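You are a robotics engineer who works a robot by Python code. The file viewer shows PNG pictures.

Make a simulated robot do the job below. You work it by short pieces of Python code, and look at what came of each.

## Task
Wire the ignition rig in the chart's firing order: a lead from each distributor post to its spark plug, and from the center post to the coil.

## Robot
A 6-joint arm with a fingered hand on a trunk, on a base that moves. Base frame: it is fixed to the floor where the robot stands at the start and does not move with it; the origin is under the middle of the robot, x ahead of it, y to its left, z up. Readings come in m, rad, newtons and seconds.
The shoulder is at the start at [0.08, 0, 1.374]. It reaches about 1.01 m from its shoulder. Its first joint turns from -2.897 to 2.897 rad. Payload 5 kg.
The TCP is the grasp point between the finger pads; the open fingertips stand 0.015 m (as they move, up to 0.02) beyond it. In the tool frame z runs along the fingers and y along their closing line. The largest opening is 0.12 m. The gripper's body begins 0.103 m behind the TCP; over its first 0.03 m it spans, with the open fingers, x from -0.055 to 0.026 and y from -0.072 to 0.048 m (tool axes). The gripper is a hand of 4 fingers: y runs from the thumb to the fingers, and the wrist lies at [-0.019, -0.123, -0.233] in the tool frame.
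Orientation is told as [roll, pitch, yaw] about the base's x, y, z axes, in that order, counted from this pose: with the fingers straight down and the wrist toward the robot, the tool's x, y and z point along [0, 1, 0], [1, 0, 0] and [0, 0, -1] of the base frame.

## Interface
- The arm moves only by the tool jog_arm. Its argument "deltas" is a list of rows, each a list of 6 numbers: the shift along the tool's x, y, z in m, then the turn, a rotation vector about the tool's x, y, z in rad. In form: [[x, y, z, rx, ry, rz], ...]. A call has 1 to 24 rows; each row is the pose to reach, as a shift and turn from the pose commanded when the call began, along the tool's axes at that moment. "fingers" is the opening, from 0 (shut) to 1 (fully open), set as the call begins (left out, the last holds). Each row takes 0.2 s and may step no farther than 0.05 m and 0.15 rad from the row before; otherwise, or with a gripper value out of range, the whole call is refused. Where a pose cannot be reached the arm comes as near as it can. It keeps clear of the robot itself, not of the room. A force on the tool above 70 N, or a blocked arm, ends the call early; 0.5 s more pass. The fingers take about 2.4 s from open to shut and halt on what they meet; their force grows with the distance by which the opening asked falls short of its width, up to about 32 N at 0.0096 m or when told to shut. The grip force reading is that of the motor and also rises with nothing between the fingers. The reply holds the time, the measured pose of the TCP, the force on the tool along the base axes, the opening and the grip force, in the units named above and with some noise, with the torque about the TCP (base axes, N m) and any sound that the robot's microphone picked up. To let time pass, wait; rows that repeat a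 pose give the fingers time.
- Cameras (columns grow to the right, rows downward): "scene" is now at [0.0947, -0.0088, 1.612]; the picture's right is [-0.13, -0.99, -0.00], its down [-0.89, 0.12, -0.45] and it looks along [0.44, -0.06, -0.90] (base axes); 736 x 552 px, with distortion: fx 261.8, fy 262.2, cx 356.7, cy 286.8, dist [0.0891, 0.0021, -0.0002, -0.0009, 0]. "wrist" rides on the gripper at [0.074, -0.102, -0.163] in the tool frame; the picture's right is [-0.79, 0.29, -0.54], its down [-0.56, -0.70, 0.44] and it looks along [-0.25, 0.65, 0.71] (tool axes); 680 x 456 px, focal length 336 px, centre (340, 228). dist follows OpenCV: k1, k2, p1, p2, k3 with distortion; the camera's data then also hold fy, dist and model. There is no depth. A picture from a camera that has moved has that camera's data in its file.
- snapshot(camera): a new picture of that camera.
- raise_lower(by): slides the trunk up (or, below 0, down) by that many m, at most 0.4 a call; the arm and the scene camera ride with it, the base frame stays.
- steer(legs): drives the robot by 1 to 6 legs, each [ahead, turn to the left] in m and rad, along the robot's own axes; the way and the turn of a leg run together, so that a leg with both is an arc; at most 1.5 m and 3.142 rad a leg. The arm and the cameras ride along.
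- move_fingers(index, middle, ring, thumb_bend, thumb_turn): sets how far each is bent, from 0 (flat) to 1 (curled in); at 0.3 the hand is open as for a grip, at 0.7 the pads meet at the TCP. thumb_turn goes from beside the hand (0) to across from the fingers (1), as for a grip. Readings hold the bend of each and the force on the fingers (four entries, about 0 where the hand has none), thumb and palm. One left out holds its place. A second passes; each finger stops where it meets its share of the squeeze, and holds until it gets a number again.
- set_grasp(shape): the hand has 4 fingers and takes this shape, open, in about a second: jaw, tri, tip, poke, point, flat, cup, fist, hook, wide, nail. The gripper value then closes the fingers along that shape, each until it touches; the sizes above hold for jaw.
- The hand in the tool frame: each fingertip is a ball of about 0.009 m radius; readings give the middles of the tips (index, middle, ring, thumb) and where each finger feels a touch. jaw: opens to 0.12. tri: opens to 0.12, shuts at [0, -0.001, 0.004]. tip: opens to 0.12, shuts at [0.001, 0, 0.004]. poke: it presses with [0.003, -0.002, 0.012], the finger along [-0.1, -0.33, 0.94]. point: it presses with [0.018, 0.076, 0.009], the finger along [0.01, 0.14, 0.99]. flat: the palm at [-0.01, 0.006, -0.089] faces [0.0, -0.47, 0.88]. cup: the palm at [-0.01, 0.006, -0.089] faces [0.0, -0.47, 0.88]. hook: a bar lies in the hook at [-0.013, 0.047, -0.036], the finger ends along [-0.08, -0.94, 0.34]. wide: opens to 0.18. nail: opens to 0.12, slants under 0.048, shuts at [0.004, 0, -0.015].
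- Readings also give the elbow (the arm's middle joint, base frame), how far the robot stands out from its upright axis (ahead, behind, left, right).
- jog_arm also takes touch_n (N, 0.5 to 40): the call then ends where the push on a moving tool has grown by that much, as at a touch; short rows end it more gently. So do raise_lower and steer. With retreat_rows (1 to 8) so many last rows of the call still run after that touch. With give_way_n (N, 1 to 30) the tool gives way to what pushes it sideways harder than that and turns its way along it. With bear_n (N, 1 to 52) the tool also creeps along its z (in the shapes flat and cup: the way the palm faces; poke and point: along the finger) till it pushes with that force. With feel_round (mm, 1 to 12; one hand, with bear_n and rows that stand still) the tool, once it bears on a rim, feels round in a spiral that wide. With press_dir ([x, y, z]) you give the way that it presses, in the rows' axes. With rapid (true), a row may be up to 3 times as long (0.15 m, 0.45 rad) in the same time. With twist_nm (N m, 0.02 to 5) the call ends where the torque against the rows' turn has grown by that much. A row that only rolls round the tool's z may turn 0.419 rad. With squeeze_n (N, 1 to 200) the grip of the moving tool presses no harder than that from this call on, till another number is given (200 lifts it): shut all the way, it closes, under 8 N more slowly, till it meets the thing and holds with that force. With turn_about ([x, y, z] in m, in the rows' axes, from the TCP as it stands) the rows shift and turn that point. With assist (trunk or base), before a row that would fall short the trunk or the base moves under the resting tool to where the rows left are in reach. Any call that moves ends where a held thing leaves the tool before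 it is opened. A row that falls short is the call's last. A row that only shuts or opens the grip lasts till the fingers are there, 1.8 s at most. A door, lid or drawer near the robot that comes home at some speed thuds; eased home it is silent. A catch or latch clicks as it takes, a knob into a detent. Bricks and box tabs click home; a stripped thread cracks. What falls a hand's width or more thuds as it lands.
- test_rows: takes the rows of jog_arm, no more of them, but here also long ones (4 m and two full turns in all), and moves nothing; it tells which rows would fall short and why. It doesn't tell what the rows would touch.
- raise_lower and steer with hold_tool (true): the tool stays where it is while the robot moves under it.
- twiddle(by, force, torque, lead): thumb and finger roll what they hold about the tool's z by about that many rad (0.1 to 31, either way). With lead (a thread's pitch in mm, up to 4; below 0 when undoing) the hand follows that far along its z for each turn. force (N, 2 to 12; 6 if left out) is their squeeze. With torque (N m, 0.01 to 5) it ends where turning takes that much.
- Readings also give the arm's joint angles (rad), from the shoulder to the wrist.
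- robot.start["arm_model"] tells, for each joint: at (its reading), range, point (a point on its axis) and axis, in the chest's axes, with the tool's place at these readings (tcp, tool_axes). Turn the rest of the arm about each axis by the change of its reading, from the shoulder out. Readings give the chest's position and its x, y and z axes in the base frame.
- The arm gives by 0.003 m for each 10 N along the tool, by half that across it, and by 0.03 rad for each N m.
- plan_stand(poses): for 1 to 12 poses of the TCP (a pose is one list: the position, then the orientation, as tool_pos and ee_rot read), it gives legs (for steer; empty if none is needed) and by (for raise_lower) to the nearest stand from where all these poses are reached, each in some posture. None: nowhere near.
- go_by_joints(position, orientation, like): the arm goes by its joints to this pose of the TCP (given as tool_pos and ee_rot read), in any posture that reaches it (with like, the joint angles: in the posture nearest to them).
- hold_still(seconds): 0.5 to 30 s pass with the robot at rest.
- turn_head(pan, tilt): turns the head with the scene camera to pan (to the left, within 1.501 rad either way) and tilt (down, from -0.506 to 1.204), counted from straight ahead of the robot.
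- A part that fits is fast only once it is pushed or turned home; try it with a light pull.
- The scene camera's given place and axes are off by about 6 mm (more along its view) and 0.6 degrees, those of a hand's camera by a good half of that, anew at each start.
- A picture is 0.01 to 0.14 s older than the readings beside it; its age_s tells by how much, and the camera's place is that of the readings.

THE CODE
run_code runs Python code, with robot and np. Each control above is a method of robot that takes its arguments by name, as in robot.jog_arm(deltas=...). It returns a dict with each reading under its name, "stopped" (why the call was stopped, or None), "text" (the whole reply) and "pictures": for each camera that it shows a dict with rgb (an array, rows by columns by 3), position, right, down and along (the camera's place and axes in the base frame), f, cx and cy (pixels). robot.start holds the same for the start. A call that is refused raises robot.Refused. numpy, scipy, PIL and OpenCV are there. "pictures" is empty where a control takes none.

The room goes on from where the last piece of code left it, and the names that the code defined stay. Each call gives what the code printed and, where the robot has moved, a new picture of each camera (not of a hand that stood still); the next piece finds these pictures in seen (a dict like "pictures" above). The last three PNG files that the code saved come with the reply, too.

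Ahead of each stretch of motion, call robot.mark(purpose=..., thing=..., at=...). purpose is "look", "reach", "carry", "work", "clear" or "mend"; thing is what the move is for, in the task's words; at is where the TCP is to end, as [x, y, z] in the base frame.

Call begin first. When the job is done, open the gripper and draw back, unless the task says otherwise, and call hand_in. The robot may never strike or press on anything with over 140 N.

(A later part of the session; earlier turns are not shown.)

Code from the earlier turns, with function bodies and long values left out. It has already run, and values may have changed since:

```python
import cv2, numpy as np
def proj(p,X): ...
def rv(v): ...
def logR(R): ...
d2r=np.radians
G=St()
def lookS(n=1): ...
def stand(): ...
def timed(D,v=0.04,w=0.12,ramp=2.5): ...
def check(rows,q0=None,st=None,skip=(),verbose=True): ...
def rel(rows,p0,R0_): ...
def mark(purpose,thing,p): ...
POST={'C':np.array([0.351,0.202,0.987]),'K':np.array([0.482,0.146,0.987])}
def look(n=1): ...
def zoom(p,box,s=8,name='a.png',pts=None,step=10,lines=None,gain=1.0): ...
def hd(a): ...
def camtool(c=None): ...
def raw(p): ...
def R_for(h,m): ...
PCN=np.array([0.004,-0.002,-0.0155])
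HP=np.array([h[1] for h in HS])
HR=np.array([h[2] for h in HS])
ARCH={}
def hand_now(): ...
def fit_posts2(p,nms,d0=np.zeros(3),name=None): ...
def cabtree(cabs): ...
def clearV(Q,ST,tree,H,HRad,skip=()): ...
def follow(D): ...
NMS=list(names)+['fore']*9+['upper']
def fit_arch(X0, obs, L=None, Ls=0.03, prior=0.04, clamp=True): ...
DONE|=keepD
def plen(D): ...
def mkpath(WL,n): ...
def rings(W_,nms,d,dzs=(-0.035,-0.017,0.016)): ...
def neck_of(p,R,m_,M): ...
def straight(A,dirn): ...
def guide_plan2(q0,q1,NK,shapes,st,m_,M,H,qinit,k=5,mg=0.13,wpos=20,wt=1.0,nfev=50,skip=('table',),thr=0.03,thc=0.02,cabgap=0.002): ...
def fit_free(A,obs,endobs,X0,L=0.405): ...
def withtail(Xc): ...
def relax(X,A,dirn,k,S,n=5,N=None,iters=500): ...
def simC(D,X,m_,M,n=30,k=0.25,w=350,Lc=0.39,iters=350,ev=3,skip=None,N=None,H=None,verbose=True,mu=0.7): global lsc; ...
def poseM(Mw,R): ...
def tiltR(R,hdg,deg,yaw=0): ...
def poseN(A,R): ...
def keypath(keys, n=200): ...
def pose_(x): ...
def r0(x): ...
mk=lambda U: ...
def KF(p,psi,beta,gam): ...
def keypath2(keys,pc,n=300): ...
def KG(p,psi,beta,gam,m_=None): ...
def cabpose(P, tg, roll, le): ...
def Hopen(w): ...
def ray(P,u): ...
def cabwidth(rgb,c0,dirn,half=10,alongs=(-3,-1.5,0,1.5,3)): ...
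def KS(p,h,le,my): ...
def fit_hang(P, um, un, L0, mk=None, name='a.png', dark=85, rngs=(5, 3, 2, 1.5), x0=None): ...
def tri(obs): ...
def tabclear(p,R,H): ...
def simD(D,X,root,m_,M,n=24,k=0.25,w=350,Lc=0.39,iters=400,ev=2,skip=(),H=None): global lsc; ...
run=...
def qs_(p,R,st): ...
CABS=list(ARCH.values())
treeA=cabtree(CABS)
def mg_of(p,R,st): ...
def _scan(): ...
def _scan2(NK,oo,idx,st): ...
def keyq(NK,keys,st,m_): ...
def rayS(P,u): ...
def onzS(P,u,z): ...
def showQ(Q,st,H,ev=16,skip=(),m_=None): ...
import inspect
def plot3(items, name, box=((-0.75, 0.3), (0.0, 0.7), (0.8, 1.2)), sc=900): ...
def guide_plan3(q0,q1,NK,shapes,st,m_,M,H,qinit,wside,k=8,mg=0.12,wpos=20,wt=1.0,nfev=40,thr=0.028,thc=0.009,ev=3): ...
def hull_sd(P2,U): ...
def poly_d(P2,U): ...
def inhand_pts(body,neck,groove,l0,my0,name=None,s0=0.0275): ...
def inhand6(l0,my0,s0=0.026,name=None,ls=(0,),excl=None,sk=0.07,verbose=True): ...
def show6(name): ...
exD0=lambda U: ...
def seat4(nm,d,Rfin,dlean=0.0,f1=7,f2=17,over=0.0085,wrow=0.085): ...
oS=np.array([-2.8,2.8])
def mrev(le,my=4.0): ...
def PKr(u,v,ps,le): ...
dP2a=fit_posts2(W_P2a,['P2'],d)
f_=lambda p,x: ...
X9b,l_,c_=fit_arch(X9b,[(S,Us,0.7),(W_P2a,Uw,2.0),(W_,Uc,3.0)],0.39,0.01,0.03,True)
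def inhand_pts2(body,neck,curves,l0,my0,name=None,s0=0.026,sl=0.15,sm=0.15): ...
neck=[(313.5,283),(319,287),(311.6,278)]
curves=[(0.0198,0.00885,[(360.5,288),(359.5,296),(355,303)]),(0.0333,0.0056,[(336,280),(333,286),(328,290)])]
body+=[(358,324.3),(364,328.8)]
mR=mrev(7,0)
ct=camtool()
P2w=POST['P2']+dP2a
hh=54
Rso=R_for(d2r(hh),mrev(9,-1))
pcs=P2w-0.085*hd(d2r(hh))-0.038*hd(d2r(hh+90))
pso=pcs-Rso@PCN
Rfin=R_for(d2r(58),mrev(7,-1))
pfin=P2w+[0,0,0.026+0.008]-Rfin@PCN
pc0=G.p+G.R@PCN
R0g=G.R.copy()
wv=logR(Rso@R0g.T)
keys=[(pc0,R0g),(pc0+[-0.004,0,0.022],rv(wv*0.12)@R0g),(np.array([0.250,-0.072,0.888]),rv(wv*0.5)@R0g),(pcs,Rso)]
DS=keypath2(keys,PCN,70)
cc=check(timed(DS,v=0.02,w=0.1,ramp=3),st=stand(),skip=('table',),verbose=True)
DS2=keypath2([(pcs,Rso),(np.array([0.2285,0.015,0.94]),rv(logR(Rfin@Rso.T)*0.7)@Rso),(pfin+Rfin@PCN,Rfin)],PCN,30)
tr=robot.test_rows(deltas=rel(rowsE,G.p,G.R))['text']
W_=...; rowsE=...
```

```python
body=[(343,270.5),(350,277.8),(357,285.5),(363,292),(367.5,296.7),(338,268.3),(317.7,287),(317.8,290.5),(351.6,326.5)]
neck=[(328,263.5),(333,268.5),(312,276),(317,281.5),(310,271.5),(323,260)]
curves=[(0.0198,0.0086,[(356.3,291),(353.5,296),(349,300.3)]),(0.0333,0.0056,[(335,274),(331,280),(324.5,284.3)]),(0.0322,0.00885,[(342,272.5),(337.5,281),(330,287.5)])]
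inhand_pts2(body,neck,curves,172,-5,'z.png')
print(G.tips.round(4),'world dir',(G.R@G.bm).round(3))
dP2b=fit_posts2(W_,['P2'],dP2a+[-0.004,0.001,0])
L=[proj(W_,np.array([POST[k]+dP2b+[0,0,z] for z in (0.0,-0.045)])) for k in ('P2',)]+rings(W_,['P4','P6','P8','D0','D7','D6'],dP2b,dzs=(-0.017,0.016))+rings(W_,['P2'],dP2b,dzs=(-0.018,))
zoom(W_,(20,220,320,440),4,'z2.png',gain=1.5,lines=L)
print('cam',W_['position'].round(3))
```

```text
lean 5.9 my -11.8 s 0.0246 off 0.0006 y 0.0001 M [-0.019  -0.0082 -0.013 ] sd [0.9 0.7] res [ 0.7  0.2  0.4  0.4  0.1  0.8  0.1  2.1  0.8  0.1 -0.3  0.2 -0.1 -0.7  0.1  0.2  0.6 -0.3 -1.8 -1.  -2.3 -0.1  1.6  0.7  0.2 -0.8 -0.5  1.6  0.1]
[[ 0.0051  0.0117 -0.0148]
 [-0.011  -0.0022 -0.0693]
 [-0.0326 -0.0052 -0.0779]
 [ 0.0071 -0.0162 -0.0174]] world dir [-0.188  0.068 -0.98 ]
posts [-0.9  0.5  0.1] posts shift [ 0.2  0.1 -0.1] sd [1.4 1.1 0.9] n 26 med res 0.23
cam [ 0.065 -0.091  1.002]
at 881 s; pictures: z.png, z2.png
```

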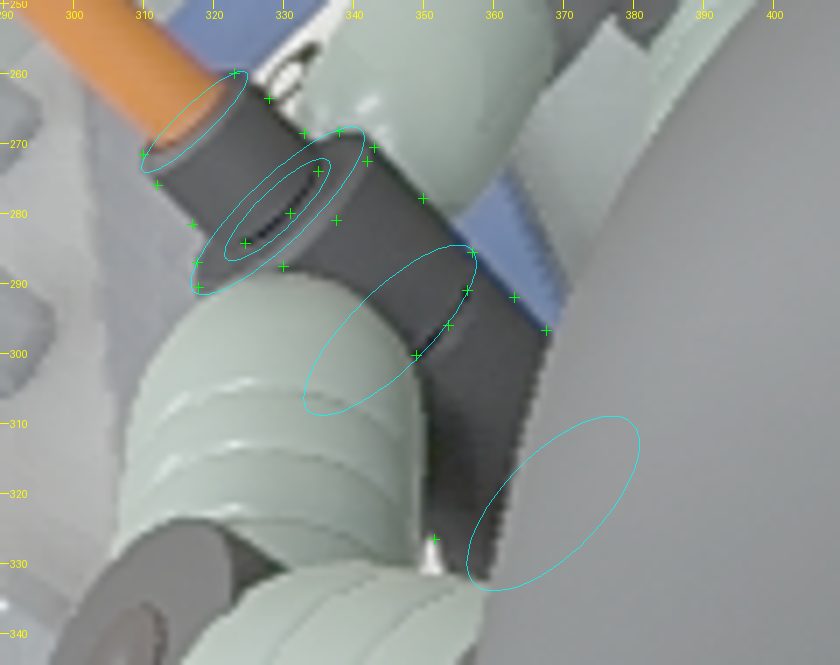

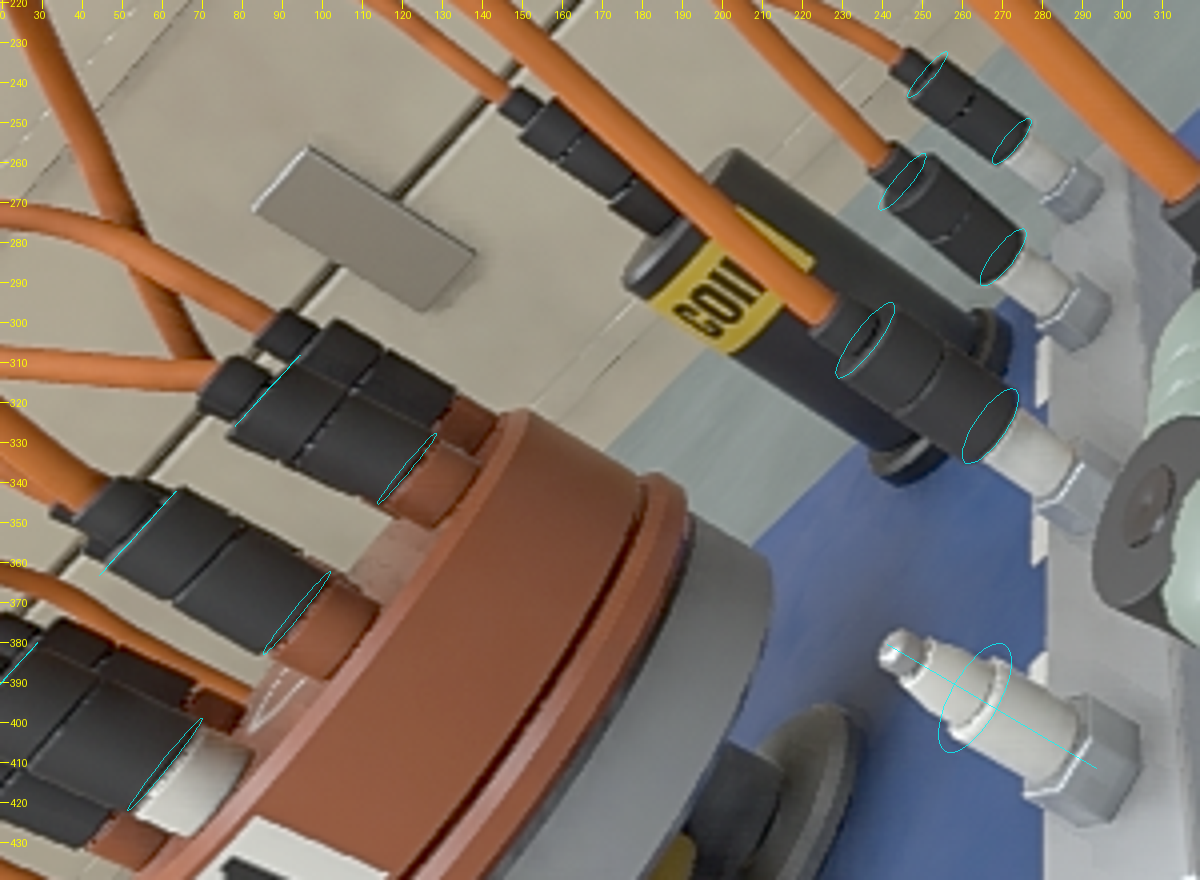

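```python
d=dP2b.copy(); T=POST['P2']+d
Hn=hand_now(); st_=stand(); pcn=G.bM-G.bm*G.ih[2]
for hh in (46,52,58,64):
    o=[]
    for le,my in ((6,-12),(9,-10),(9,-6)):
        R=R_for(d2r(hh),mrev(le,my)); p=T+[0,0,G.ih[2]-0.0195]-R@pcn
        gg,q=mg_of(p,R,st_); e=clearV(q[None],np.array([st_]),treeA,Hn,HR,('P2',))
        o.append('mg %.2f q5 %.2f q7 %.2f r %.0f %s c %.0f'%(gg,q[4],q[5],e[2].min()*1e3,NMS[e[2].argmin()],e[3].min()*1e3))
    print(hh,o)
```

```text
46 ['mg 0.10 q5 -0.96 q7 2.90 r 18 ring c 48', 'mg 0.20 q5 -0.97 q7 2.80 r 20 ring c 48', 'mg 0.20 q5 -0.99 q7 2.80 r 18 ring c 48']
52 ['mg 0.11 q5 -0.81 q7 2.89 r 19 ring c 45', 'mg 0.24 q5 -0.83 q7 2.76 r 21 ring c 44', 'mg 0.25 q5 -0.85 q7 2.75 r 20 ring c 45']
58 ['mg 0.12 q5 -0.65 q7 2.88 r 21 ring c 41', 'mg 0.28 q5 -0.67 q7 2.72 r 22 ring c 41', 'mg 0.31 q5 -0.70 q7 2.69 r 21 ring c 41']
64 ['mg 0.14 q5 -0.49 q7 2.86 r 21 ring c 38', 'mg 0.28 q5 -0.51 q7 2.66 r 23 ring c 38', 'mg 0.28 q5 -0.55 q7 2.61 r 22 ring c 38']
at 881 s; pictures: none, as the robot has not moved
```

```python
Rfin=R_for(d2r(56),mrev(8.5,-10.5))
M0=G.p+G.R@G.bM; M1=T+[0,0,0.012]; wv=logR(Rfin@G.R.T)
keys=[(M0,G.R.copy()),(M0*0.5+M1*0.5+[0,0,0.011],rv(wv*0.6)@G.R),(M1,Rfin)]
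DS2=keypath2(keys,G.bM,40)
rowsF=timed(DS2,v=0.015,w=0.06,ramp=3)
cc=check(rowsF,st=stand(),skip=('table','P2'),verbose=True)
print([(p+R@G.bM-T).round(3).tolist() for p,R in rowsF])
mark('carry','last lead to spark plug 2',rowsF[-1][0])
r=run(rowsF,squeeze_n=30,fingers=0.0); print(r['finger forces'],G.q.round(2))
look(3); W_=raw(G.W)
show=zoom(G.W,(290,250,400,345),8,'z.png',gain=2.0,step=5)
```

```text
rows 10 clear (0.04, 'idx', 'P4', 9) joint margin 0.16 max step 0.04 end q [-0.11  0.1   1.65 -1.36 -0.73  2.63]
[[-0.02, -0.089, -0.015], [-0.019, -0.083, -0.01], [-0.016, -0.074, -0.003], [-0.014, -0.062, 0.004], [-0.011, -0.049, 0.008], [-0.008, -0.035, 0.01], [-0.005, -0.021, 0.011], [-0.002, -0.009, 0.012], [-0.001, -0.002, 0.012], [0.0, 0.0, 0.012]]
t 883.3 p [0.2475 0.0623 0.9402] F [ 0.1  0.4 -1. ] w 0.0092 grip 30.5 stop None {'touch': [[0.0052, 0.0068, -0.0145], None, None, [0.0046, -0.0091, -0.0178]]}
[27.5, 0.0, 0.0, 0.0, 27.6, 0.0] [-0.11  0.1   1.66 -1.35 -0.74  2.63]
at 883 s; pictures: scene, wrist, z.png
```

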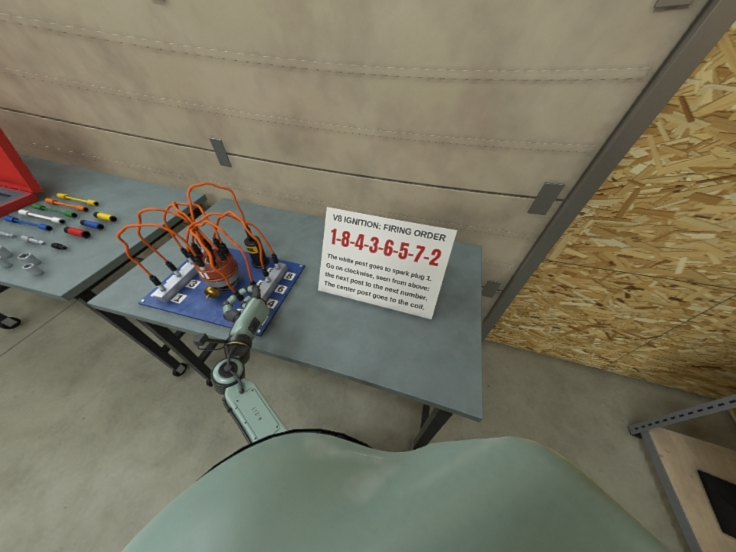

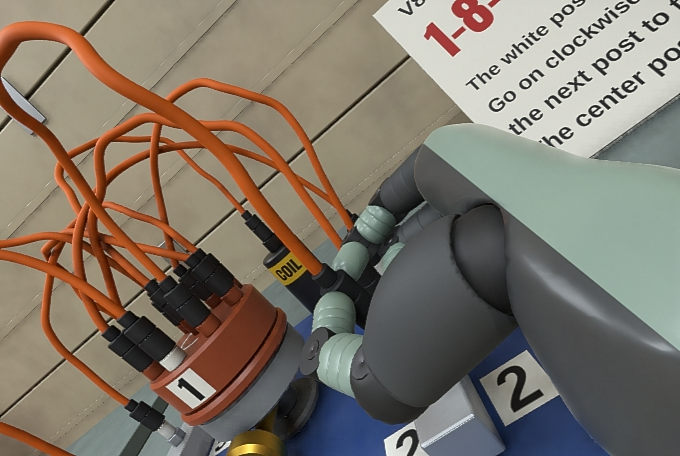

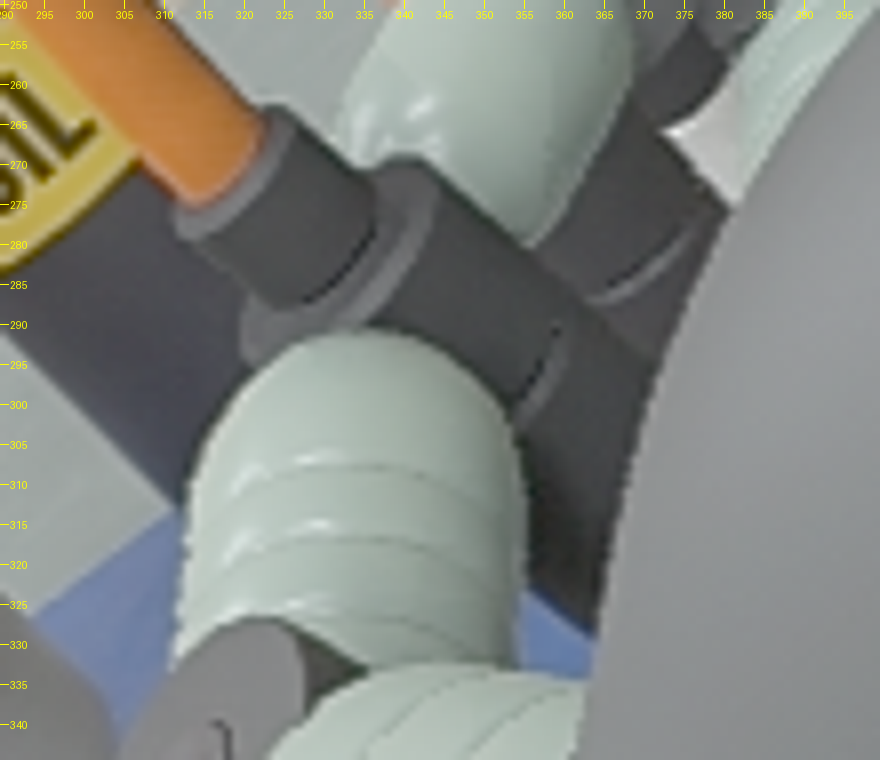

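```python
body=[(344,270.7),(350,275.7),(356,280.8),(363,287.2),(339,268.7),(319.6,291),(320.6,294.5),(356.5,323.8),(363,329)]
neck=[(328,265),(334,270),(315,280.8),(319.5,284.6),(311.3,277),(323,262.4)]
curves=[(0.0198,0.0086,[(359.3,291),(357.5,296),(354,300.5)]),(0.0333,0.0056,[(336.3,278),(333,283),(327.5,287.3)]),(0.0322,0.00885,[(343.8,275),(341,283),(335,290)])]
inhand_pts2(body,neck,curves,173,-5,'z.png',s0=0.025)
print(G.tips.round(4),'world dir',(G.R@G.bm).round(3),'mouth-post',(G.p+G.R@G.bM-T).round(4))
L=rings(W_,['P4','D0','D7','D6','K','P3'],d,dzs=(-0.017,0.016))
zoom(W_,(100,200,400,456),3.6,'z2.png',gain=1.5,lines=L)
```

```text
lean 6.7 my -3.5 s 0.0249 off -0.0011 y 0.0002 M [-0.0206 -0.0047 -0.0139] sd [1.  0.8] res [ 0.6  0.2 -0.1  0.4  1.2 -0.2 -0.1  0.2  0.5 -0.1 -0.3  0.5  0.4  0.1 -0.2 -0.1  0.6 -0.  -1.7 -1.8 -2.5  0.   1.5  1.1  0.   0.2 -0.  -0.1  0.4]
[[ 0.0051  0.0117 -0.0148]
 [-0.011  -0.0022 -0.0693]
 [-0.0326 -0.0052 -0.0779]
 [ 0.0044 -0.0165 -0.0165]] world dir [ 0.081 -0.083 -0.993] mouth-post [ 0.0016 -0.0035  0.0116]
at 883 s; pictures: z.png, z2.png
```

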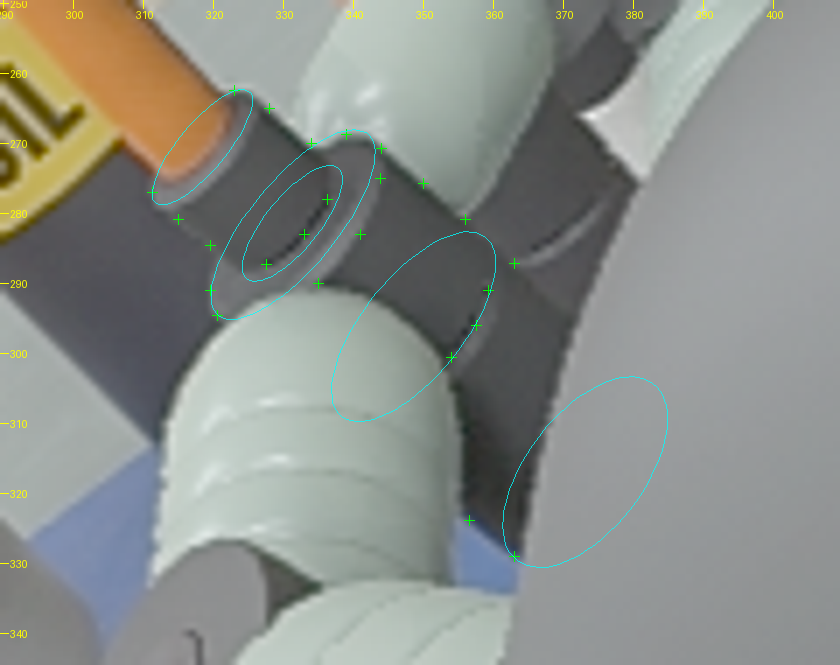

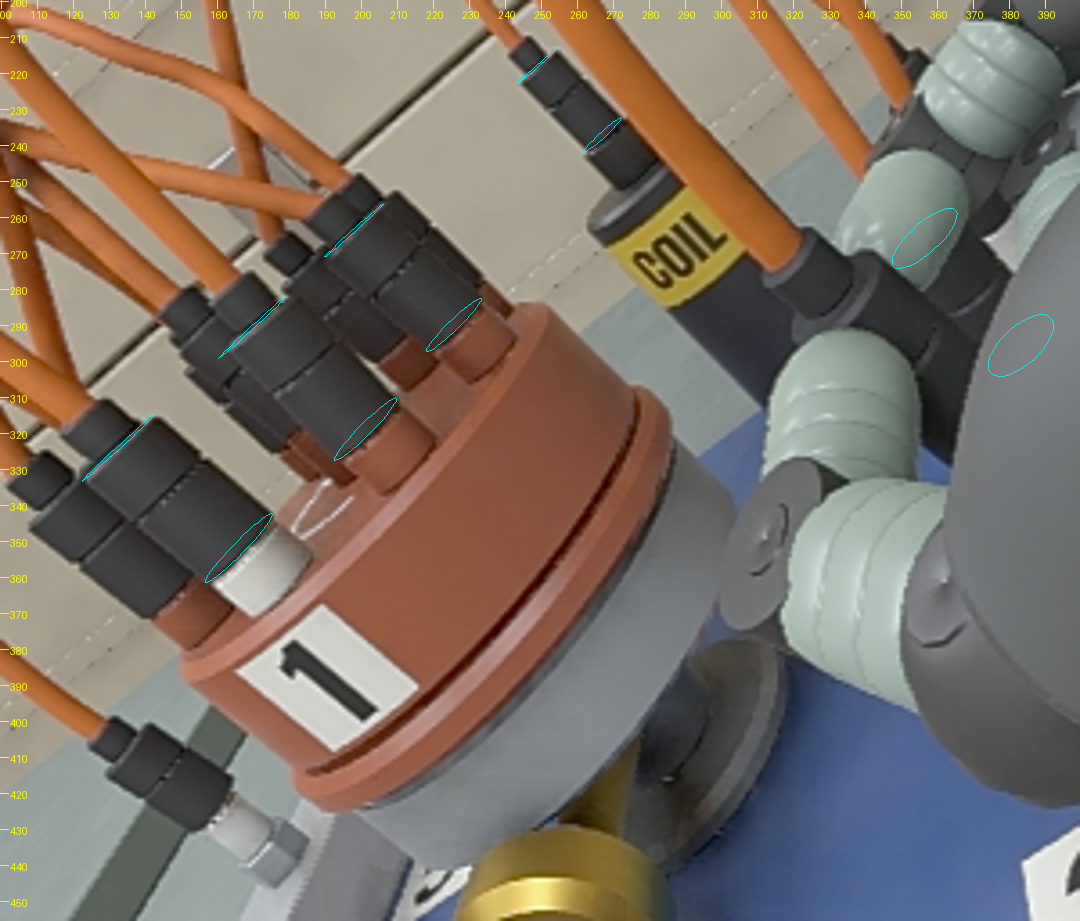

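```python
Rfin=R_for(d2r(56),mrev(8,-4.5))
okS=seat4('P2',d,Rfin,wrow=0.05)
print(okS,G.r['ft_torque'])
look(2); W_=raw(G.W)
L=rings(W_,['P2','P4'],d,dzs=(-0.017,0.003,0.016))
zoom(W_,(280,230,410,350),7,'z2.png',gain=2.0,lines=L)
```

```text
mouth-post [ 0.0016 -0.0035  0.0116] tilt 1.6 turn 5.6
t 885.1 p [0.2466 0.0635 0.9177] F [-1.3 -0.   2.8] w 0.0095 grip 30.0 stop None {'touch': [[0.0054, 0.0073, -0.015], None, None, [0.0037, -0.0107, -0.0163]]}
pinch rel [-0.0019  0.0006 -0.0095] F [-1.3 -0.   2.8]
t 886.5 p [0.2472 0.0641 0.9138] F [-0.9 -0.1 10.1] w 0.0095 grip 30.0 stop None {'touch': [[0.0046, 0.0076, -0.0159], None, None, [0.0047, -0.0108, -0.0172]]}
pinch rel [-0.0013  0.0011 -0.0135] None [28.6, 0.0, 0.0, 0.1, 29.0, 0.1]
False [-0.11, 0.06, -0.02]
at 887 s; pictures: scene, wrist, z2.png
```

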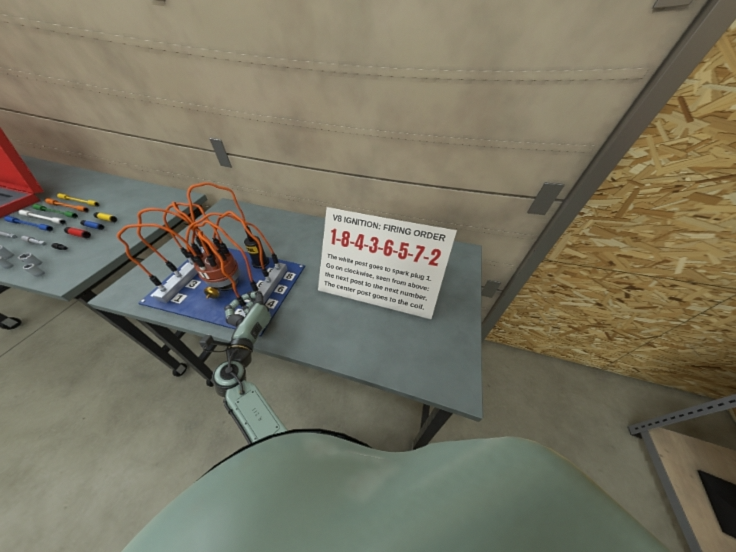

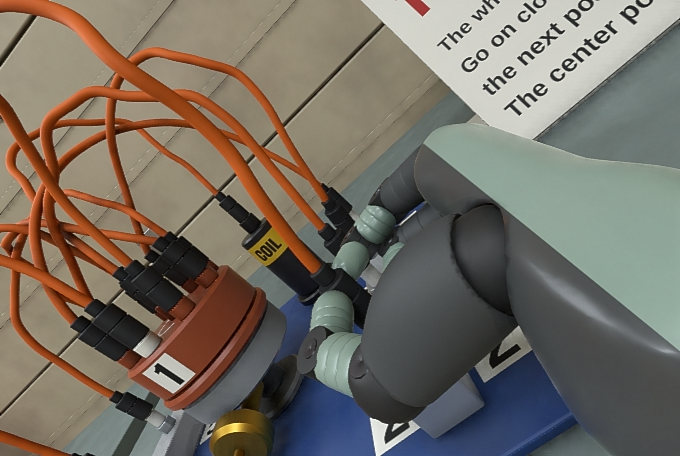

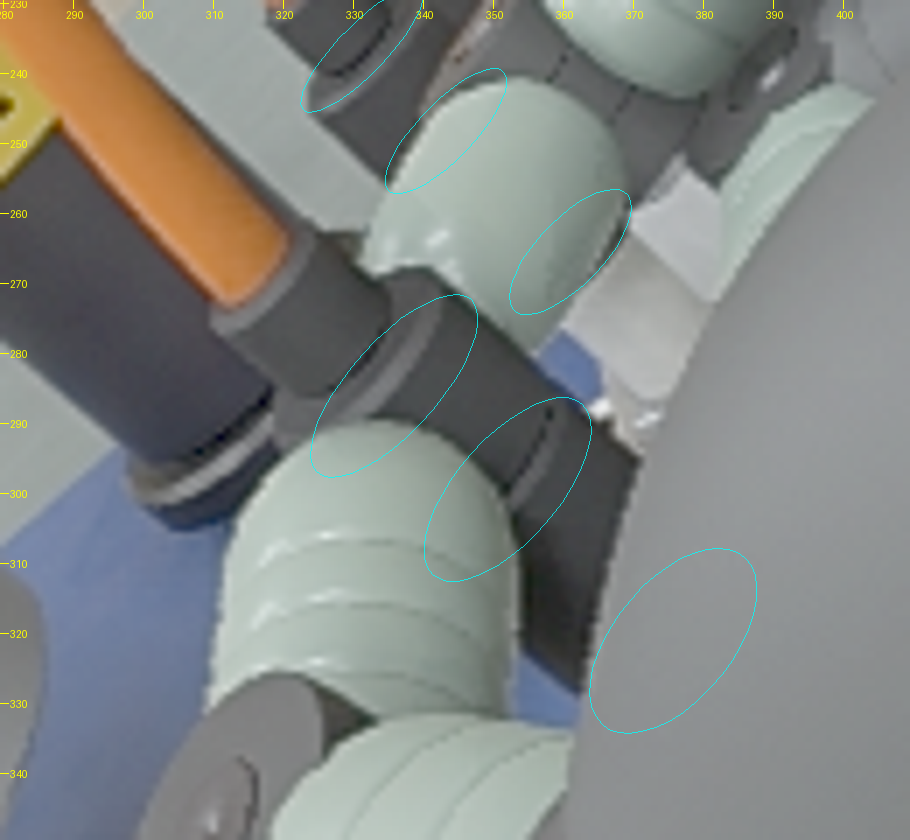

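```python
p1=G.p.copy(); R1=G.R.copy()
rows=[(p1+np.array([0.0008,-0.0005,0])*min(1,k/0.003)-[0,0,k],R1) for k in (0.0015,0.003,0.0045,0.006)]
r=run(rows,touch_n=10)
print(r.get('heard'),r['finger forces'],r['ft_torque'])
look(2); W_=raw(G.W)
L=rings(W_,['P2','P4'],d,dzs=(-0.017,0.003,0.016))
zoom(W_,(280,230,410,350),7,'z2.png',gain=2.0,lines=L)
```

```text
t 887.6 p [0.2473 0.0624 0.9097] F [-2.1 -0.6 10. ] w 0.0094 grip 30.0 stop None {'touch': [[0.0056, 0.0069, -0.0158], None, None, [0.0039, -0.01, -0.0165]], 'heard': 'snap'}
snap [28.9, 0.1, 0.0, 0.1, 30.0, 0.0] [-0.12, 0.09, -0.05]
at 888 s; pictures: scene, wrist, z2.png
```

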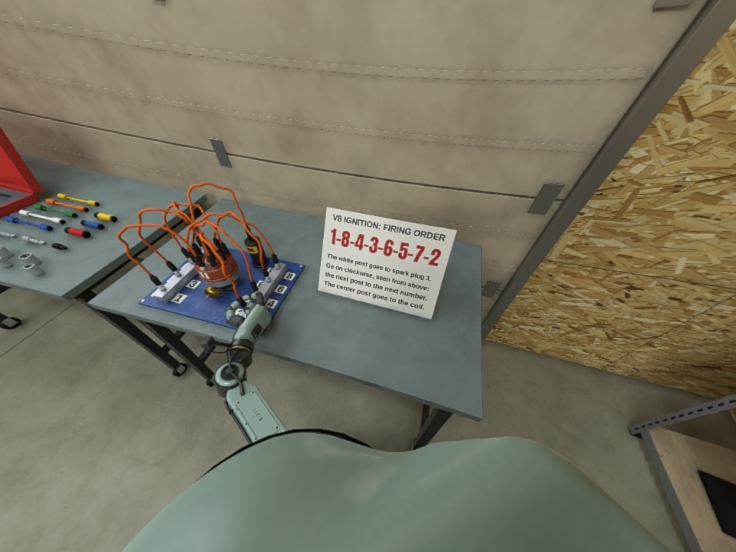

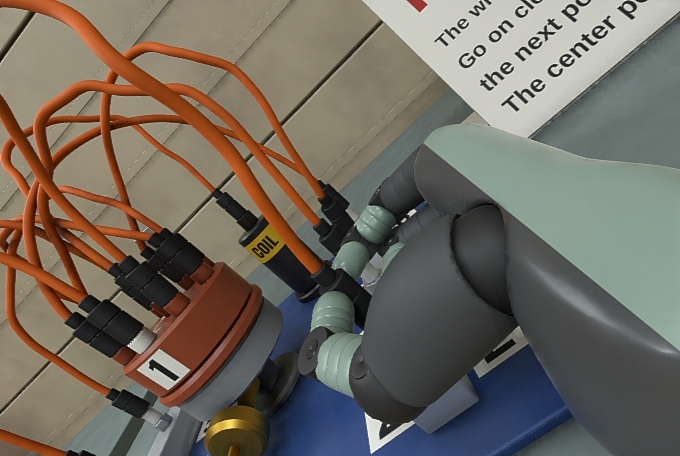

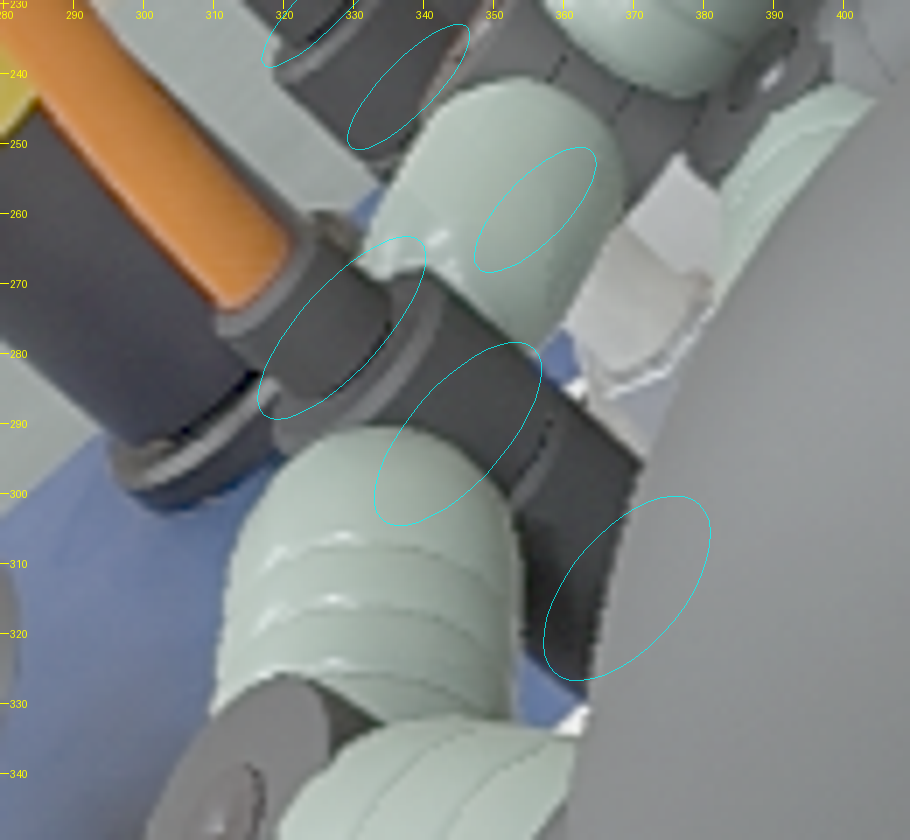

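```python
DONE.add('P2')
W_c=W_
L=rings(W_,['P6','P8'],d,dzs=(-0.017,0.003,0.016))+[proj(W_,np.array([POST['P6']+d+[0,0,z] for z in (-0.03,0.04)]))]
zoom(W_,(295,160,385,250),10,'z.png',gain=2.2,lines=L,step=5)
print(W_['position'].round(3))
S=lookS(4)
L=[proj(S,np.array([POST[k]+[0,0,z] for z in (-0.03,0.025)]))-oS for k in ('P4','P6','P8')]
zoom(S,(240,240,300,310),14,'z2.png',gain=1.6,lines=L,step=5)
```

```text
[ 0.078 -0.004  0.989]
at 888 s; pictures: z.png, z2.png
```

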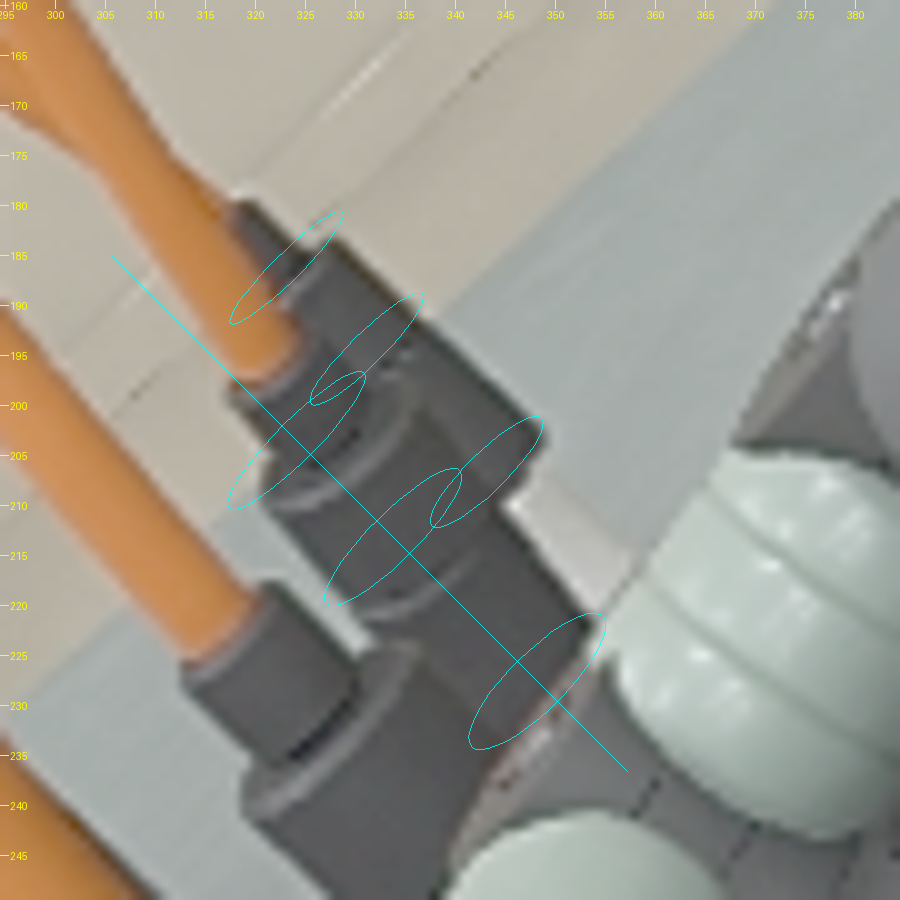

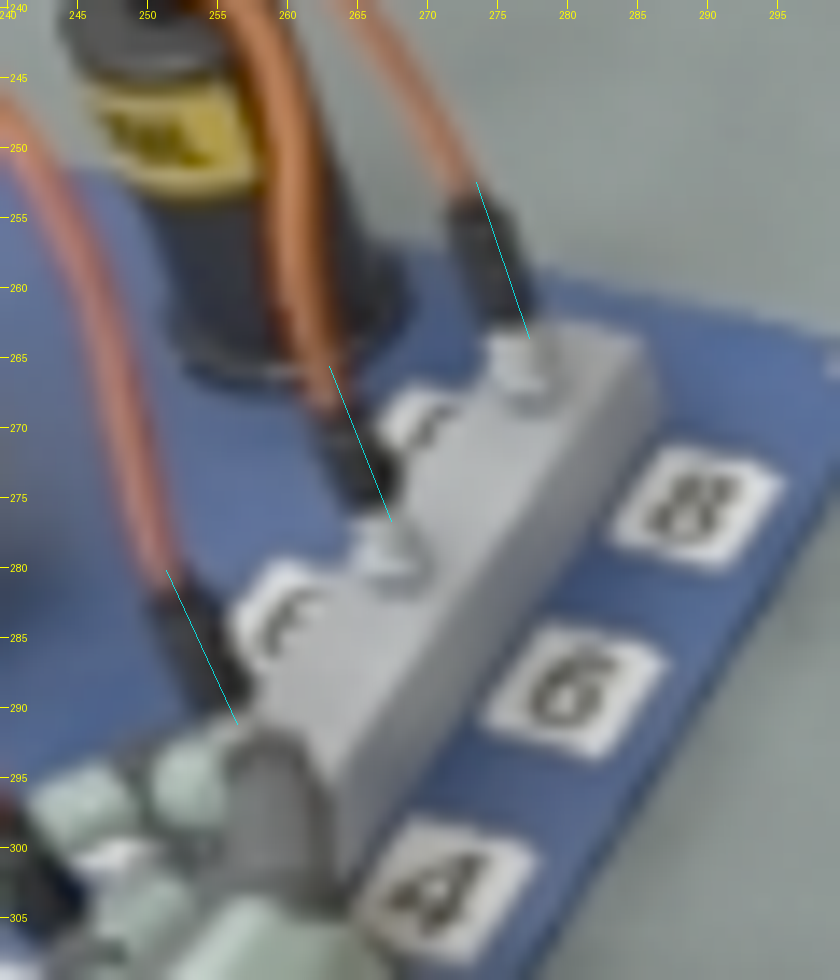

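```python
X92=mkpath([POST['D7']+[0,0,0.026],(0.308,0.172,1.05),(0.298,0.155,1.10),(0.28,0.12,1.14),(0.26,0.07,1.13),(0.243,0.04,1.07),(0.235,0.04,0.99),POST['P2']+[0,0,0.026]],25)[0]
Uw2=np.array([(112,262),(85,228),(55,185),(25,135),(3,95),(20,8),(50,18),(85,50),(125,85),(170,112),(205,140),(240,185),(275,228),(312,265)])
X92,l_,c_=fit_arch(X92,[(W_c,Uw2,3.0)],0.39,0.01,0.03,True); print(l_,c_,X92[::3].round(3))
zoom(W_c,(0,0,340,300),3,'z.png',lines=[proj(W_c,X92)],pts=Uw2)
ARCH['P2D7']=X92; CABS.append(X92); treeA=cabtree(list(ARCH.values()))
st_=stand(); Hq=Hopen(0.029)
tilt6=np.array([-0.2,-0.12,1.0]); tilt6/=np.linalg.norm(tilt6)
pc6=POST['P6']+[0,0,-0.012]+tilt6*0.02
others=cabtree([v for k,v in ARCH.items() if k!='P6D4'])
for hh in (60,70,80,90,100):
    o=[]
    for le in (8,16,24):
        R=R_for(d2r(hh),mrev(le,-3)); p=pc6-R@PCN
        gg,q=mg_of(p,R,st_)
        if q is None: o.append('-'); continue
        e=clearV(q[None],np.array([st_]),others,Hq,HR,('P6',))
        o.append('mg %.2f q5 %.2f q7 %.2f r %.0f %s c %.0f'%(gg,q[4],q[5],e[2].min()*1e3,NMS[e[2].argmin()],e[3].min()*1e3))
    print(hh,o)
```

```text
0.385007555820843 18.075430470352643 [[0.31  0.176 1.011]
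 [0.311 0.167 1.058]
 [0.305 0.143 1.099]
 [0.287 0.106 1.121]
 [0.262 0.067 1.111]
 [0.236 0.05  1.075]
 [0.227 0.043 1.029]
 [0.23  0.046 0.981]
 [0.238 0.051 0.934]]
60 ['mg 0.35 q5 -0.42 q7 2.66 r -11 thumb c 1', 'mg 0.52 q5 -0.53 q7 2.23 r -11 thumb c -3', 'mg 0.54 q5 -0.68 q7 1.97 r -9 thumb c -6']
70 ['mg 0.50 q5 -0.20 q7 2.14 r -4 thumb c 8', 'mg 0.50 q5 -0.38 q7 1.75 r -4 thumb c 5', 'mg 0.53 q5 -0.56 q7 1.58 r -4 thumb c 3']
80 ['mg 0.52 q5 -0.20 q7 0.71 r 2 thumb c 14', 'mg 0.52 q5 -0.36 q7 1.03 r 2 thumb c 12', 'mg 0.54 q5 -0.54 q7 1.10 r 2 thumb c 11']
90 ['mg 0.56 q5 -0.40 q7 0.18 r 8 thumb c 19', 'mg 0.57 q5 -0.49 q7 0.49 r 8 thumb c 18', 'mg 0.58 q5 -0.61 q7 0.66 r 8 thumb c 17']
100 ['mg 0.64 q5 -0.63 q7 -0.01 r 14 idx c 20', 'mg 0.64 q5 -0.67 q7 0.19 r 14 idx c 18', 'mg 0.64 q5 -0.74 q7 0.35 r 14 idx c 17']
at 888 s; pictures: z.png
```

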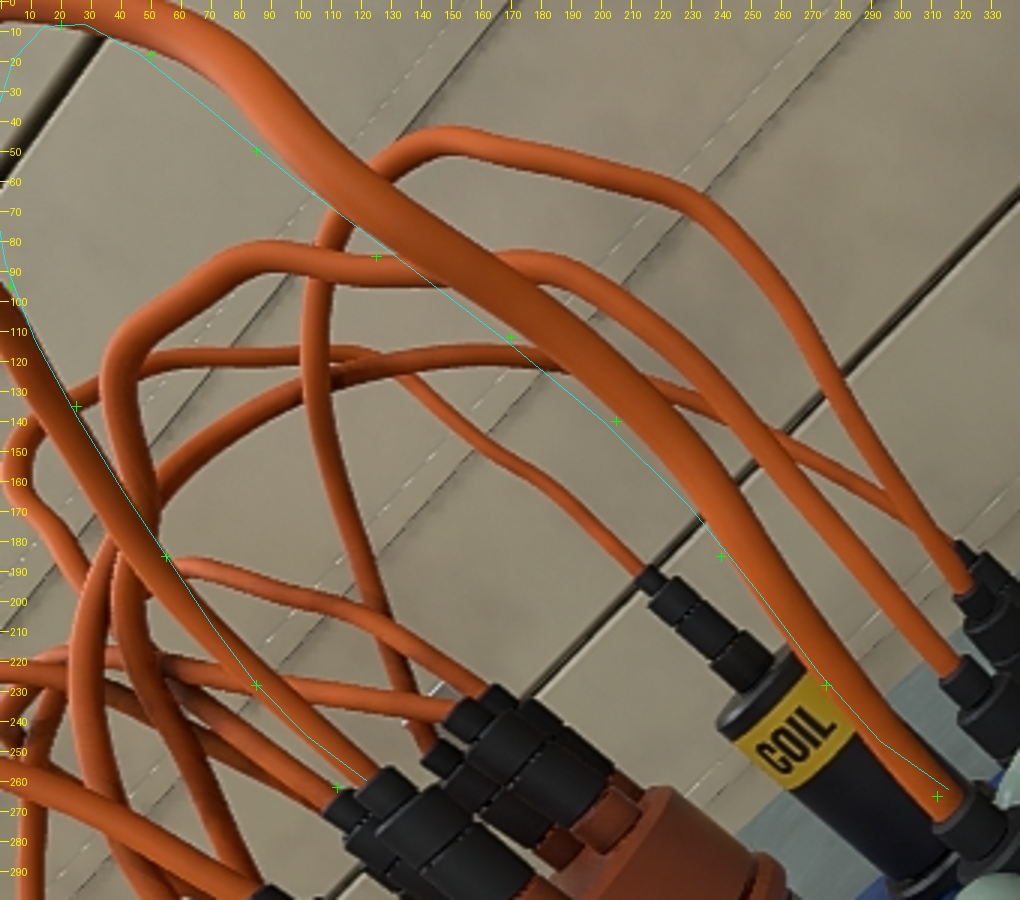

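```python
mark('clear','lead on spark plug 2',G.p+hd(d2r(238))*0.05+[0,0,0.01])
R1=G.R.copy(); p1=G.p.copy(); sh=np.array([-0.0006,0,0.006])
r=run([(p1+sh*0.6,R1),(p1+sh,R1),(p1+sh,R1)],fingers=0.235)
print(r['finger forces'],G.tips.round(4))
look(1); W_=raw(G.W)
zoom(W_,(280,230,410,350),7,'z2.png',gain=2.0,lines=rings(W_,['P2'],d,dzs=(-0.017,0.003,0.016)))
R6=R_for(d2r(95),mrev(18,-3)); pc6s=POST['P6']+d-0.07*hd(d2r(95))+[-0.002,0,0.012]; p6s=pc6s-R6@PCN
pc0=G.p+G.R@PCN; wv=logR(R6@G.R.T)
keys=[(pc0,G.R.copy()),(pc0+hd(d2r(240))*0.035+[0,0,0.006],rv(wv*0.08)@G.R),(np.array([0.245,-0.025,0.93]),rv(wv*0.4)@G.R),(np.array([0.32,-0.04,0.928]),rv(wv*0.8)@G.R),(pc6s,R6)]
D6_=keypath2(keys,PCN,70); print(plen(D6_))
cc=check(timed(D6_,v=0.02,w=0.06,ramp=3),st=stand(),skip=('table',),verbose=True)
showQ(np.array(cc['qs']),stand(),hand_now(),ev=2)
```

```text
t 888.9 p [0.2485 0.0627 0.91  ] F [-0.5  1.2 -0.2] w 0.0281 grip 0.0 stop None {}
[0.1, 0.0, 0.0, 0.0, 0.0, 0.0] [[ 0.0036  0.0225 -0.0153]
 [-0.0105 -0.0041 -0.0643]
 [-0.0323 -0.0068 -0.0745]
 [ 0.0042 -0.0249 -0.0165]]
(np.float64(0.2259195365250889), np.float64(39.50892597815519))
rows 17 clear (-0.004, 'idx', 'P2', 0) joint margin 0.14 max step 0.33 end q [ 0.56  0.32  1.44  1.   -0.72  0.33]
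0 [0.237 0.05  0.915] [-0.12  0.1   1.6  -1.34 -0.75  2.73] r 4 thumb c 17 thumb elb [-0.15 -0.37  0.91] wr [ 0.02 -0.07  0.91]
2 [0.223 0.03  0.92 ] [-0.1   0.03  1.7  -1.28 -0.71  2.66] r 17 idx c 24 idx elb [-0.16 -0.39  0.9 ] wr [ 0.01 -0.1   0.92]
4 [ 0.228 -0.003  0.926] [ 0.02 -0.06  1.83 -1.02 -0.53  2.39] r 36 thumb c 42 thumb elb [-0.18 -0.42  0.9 ] wr [ 0.03 -0.15  0.93]
6 [ 0.243 -0.023  0.93 ] [ 0.17 -0.08  1.89 -0.53 -0.4   1.89] r 51 thumb c 56 thumb elb [-0.18 -0.43  0.9 ] wr [ 0.06 -0.19  0.94]
8 [ 0.265 -0.033  0.93 ] [ 0.3  -0.05  1.87  0.13 -0.39  1.23] r 61 thumb c 66 thumb elb [-0.17 -0.42  0.9 ] wr [ 0.1  -0.22  0.95]
10 [ 0.298 -0.039  0.929] [ 0.43  0.04  1.79  0.61 -0.51  0.76] r 72 palm c 80 thumb elb [-0.14 -0.41  0.9 ] wr [ 0.16 -0.24  0.95]
12 [ 0.337 -0.037  0.927] [ 0.53  0.16  1.66  0.85 -0.65  0.5 ] r 64 ring c 76 thumb elb [-0.09 -0.39  0.91] wr [ 0.22 -0.25  0.96]
14 [ 0.369 -0.024  0.922] [ 0.56  0.27  1.5   0.96 -0.71  0.37] r 33 palm c 62 idx elb [-0.05 -0.38  0.93] wr [ 0.26 -0.25  0.96]
16 [ 0.38  -0.018  0.921] [ 0.56  0.32  1.44  1.   -0.72  0.33] r 24 palm c 60 idx elb [-0.04 -0.37  0.93] wr [ 0.28 -0.24  0.96]
at 889 s; pictures: scene, wrist, z2.png
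```

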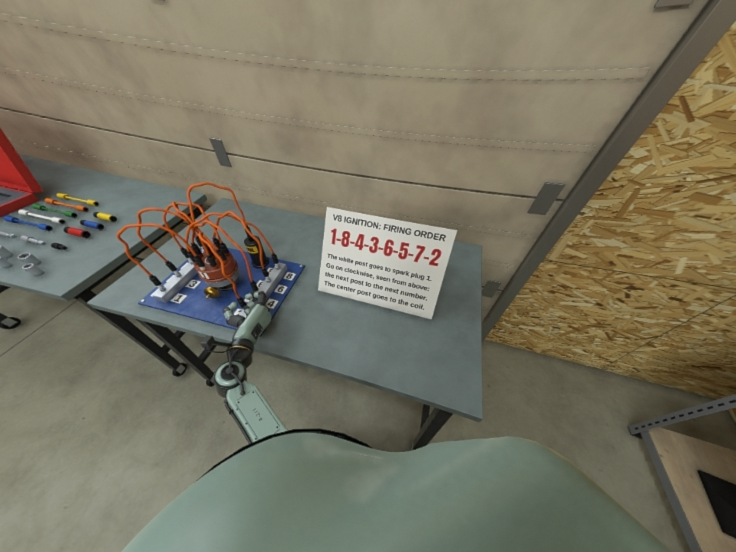

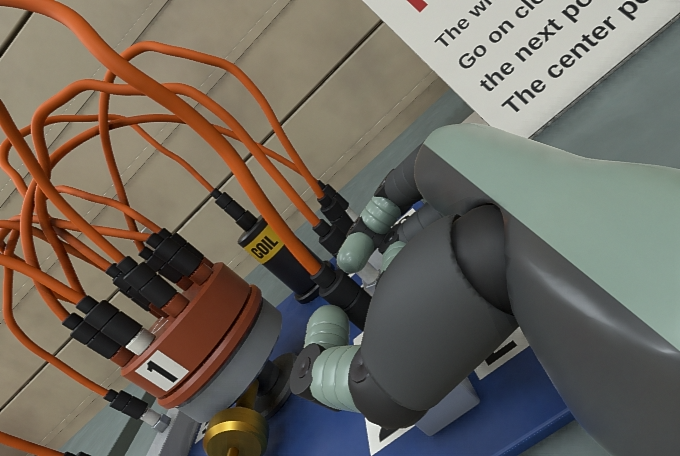

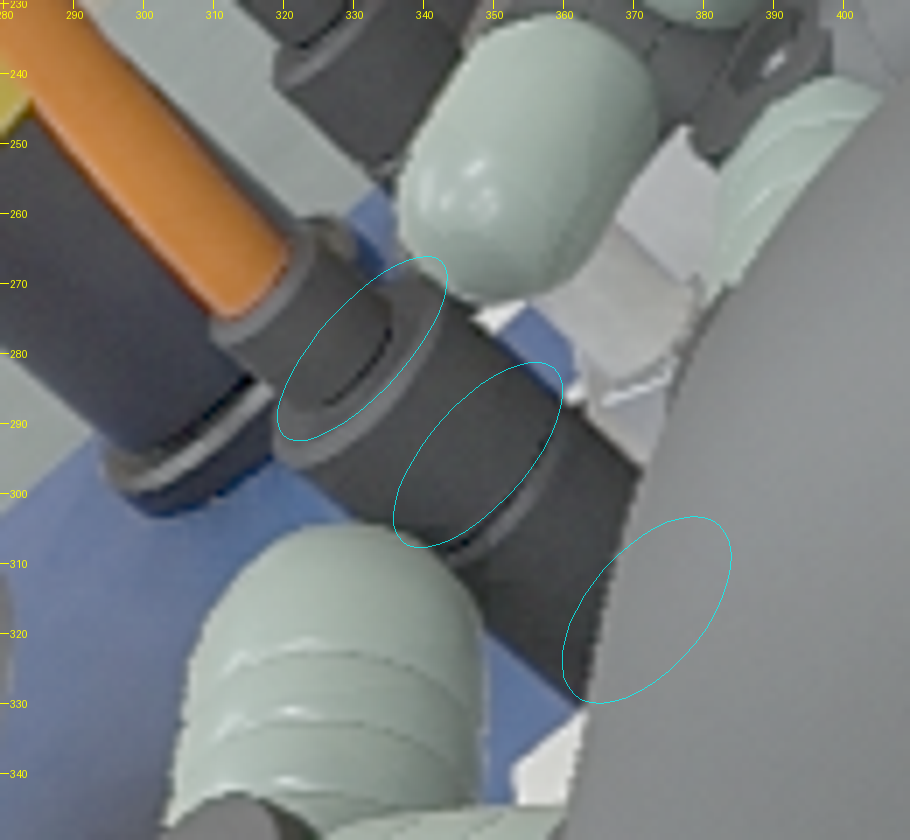

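```python
R6=R_for(d2r(93),mrev(21,-3)); pc6s=POST['P6']+d-0.055*hd(d2r(93))+[-0.006,0,0.003]; p6s=pc6s-R6@PCN
Rm=R_for(d2r(68),mrev(19,-4))
keys=[(pc0,G.R.copy()),(pc0+hd(d2r(240))*0.035+[0,0,0.006],rv(logR(Rm@G.R.T)*0.25)@G.R),(np.array([0.245,-0.022,0.93]),Rm),(np.array([0.32,-0.032,0.925]),rv(logR(R6@Rm.T)*0.72)@Rm),(pc6s,R6)]
D6_=keypath2(keys,PCN,70); print(plen(D6_))
rowsG=timed(D6_,v=0.017,w=0.05,ramp=3)
cc=check(rowsG,st=stand(),skip=('table',),verbose=True)
showQ(np.array(cc['qs']),stand(),hand_now(),ev=3)
tr=robot.test_rows(deltas=rel(rowsG,G.p,G.R))['text']; print(tr[:60])
if cc and tr.startswith('every row') and cc['step']<0.3:
    mark('mend','tilted boot on spark plug 6',p6s)
    r=run(rowsG); print(G.q.round(2))
    look(3); W_=raw(G.W)
    L=rings(W_,['P6','P4','P8'],d,dzs=(-0.017,0.003,0.016))
    zoom(W_,(220,250,350,370),7,'z2.png',gain=1.8,lines=L)
```

```text
(np.float64(0.22130027439067754), np.float64(40.86704584031703))
rows 20 clear (-0.004, 'idx', 'P2', 0) joint margin 0.16 max step 0.18 end q [ 0.51  0.3   1.47  0.85 -0.68  0.44]
0 [0.237 0.051 0.915] [-0.12  0.1   1.6  -1.34 -0.75  2.73] r 3 thumb c 17 thumb elb [-0.15 -0.37  0.91] wr [ 0.02 -0.07  0.91]
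3 [0.222 0.018 0.922] [-0.08 -0.    1.77 -1.15 -0.7   2.5 ] r 23 thumb c 31 thumb elb [-0.17 -0.4   0.9 ] wr [ 0.01 -0.11  0.93]
6 [ 0.237 -0.016  0.929] [ 0.07 -0.06  1.92 -0.7  -0.62  2.  ] r 43 thumb c 49 thumb elb [-0.18 -0.42  0.9 ] wr [ 0.04 -0.16  0.96]
9 [ 0.263 -0.027  0.93 ] [ 0.23 -0.02  1.93 -0.19 -0.59  1.48] r 53 thumb c 59 thumb elb [-0.16 -0.42  0.9 ] wr [ 0.09 -0.2   0.98]
12 [ 0.297 -0.031  0.927] [ 0.39  0.05  1.84  0.33 -0.59  0.98] r 67 thumb c 73 thumb elb [-0.14 -0.4   0.9 ] wr [ 0.15 -0.23  0.97]
15 [ 0.34  -0.026  0.921] [ 0.49  0.18  1.66  0.71 -0.67  0.6 ] r 59 thumb c 65 thumb elb [-0.09 -0.39  0.92] wr [ 0.22 -0.24  0.97]
18 [ 0.371 -0.005  0.912] [ 0.51  0.29  1.48  0.84 -0.68  0.45] r 37 palm c 47 idx elb [-0.05 -0.37  0.93] wr [ 0.26 -0.22  0.96]
19 [ 0.373 -0.003  0.912] [ 0.51  0.3   1.47  0.85 -0.68  0.44] r 36 palm c 47 idx elb [-0.04 -0.37  0.93] wr [ 0.27 -0.22  0.96]
every row is in reach
fingertips at the last pose, as now be
t 893.5 p [0.3735 0.0091 0.9024] F [ 0.1 -0.8  0.4] w 0.0281 grip 0.0 stop None {}
[ 0.51  0.3   1.48  0.85 -0.69  0.44]
at 893 s; pictures: scene, wrist, z2.png
```

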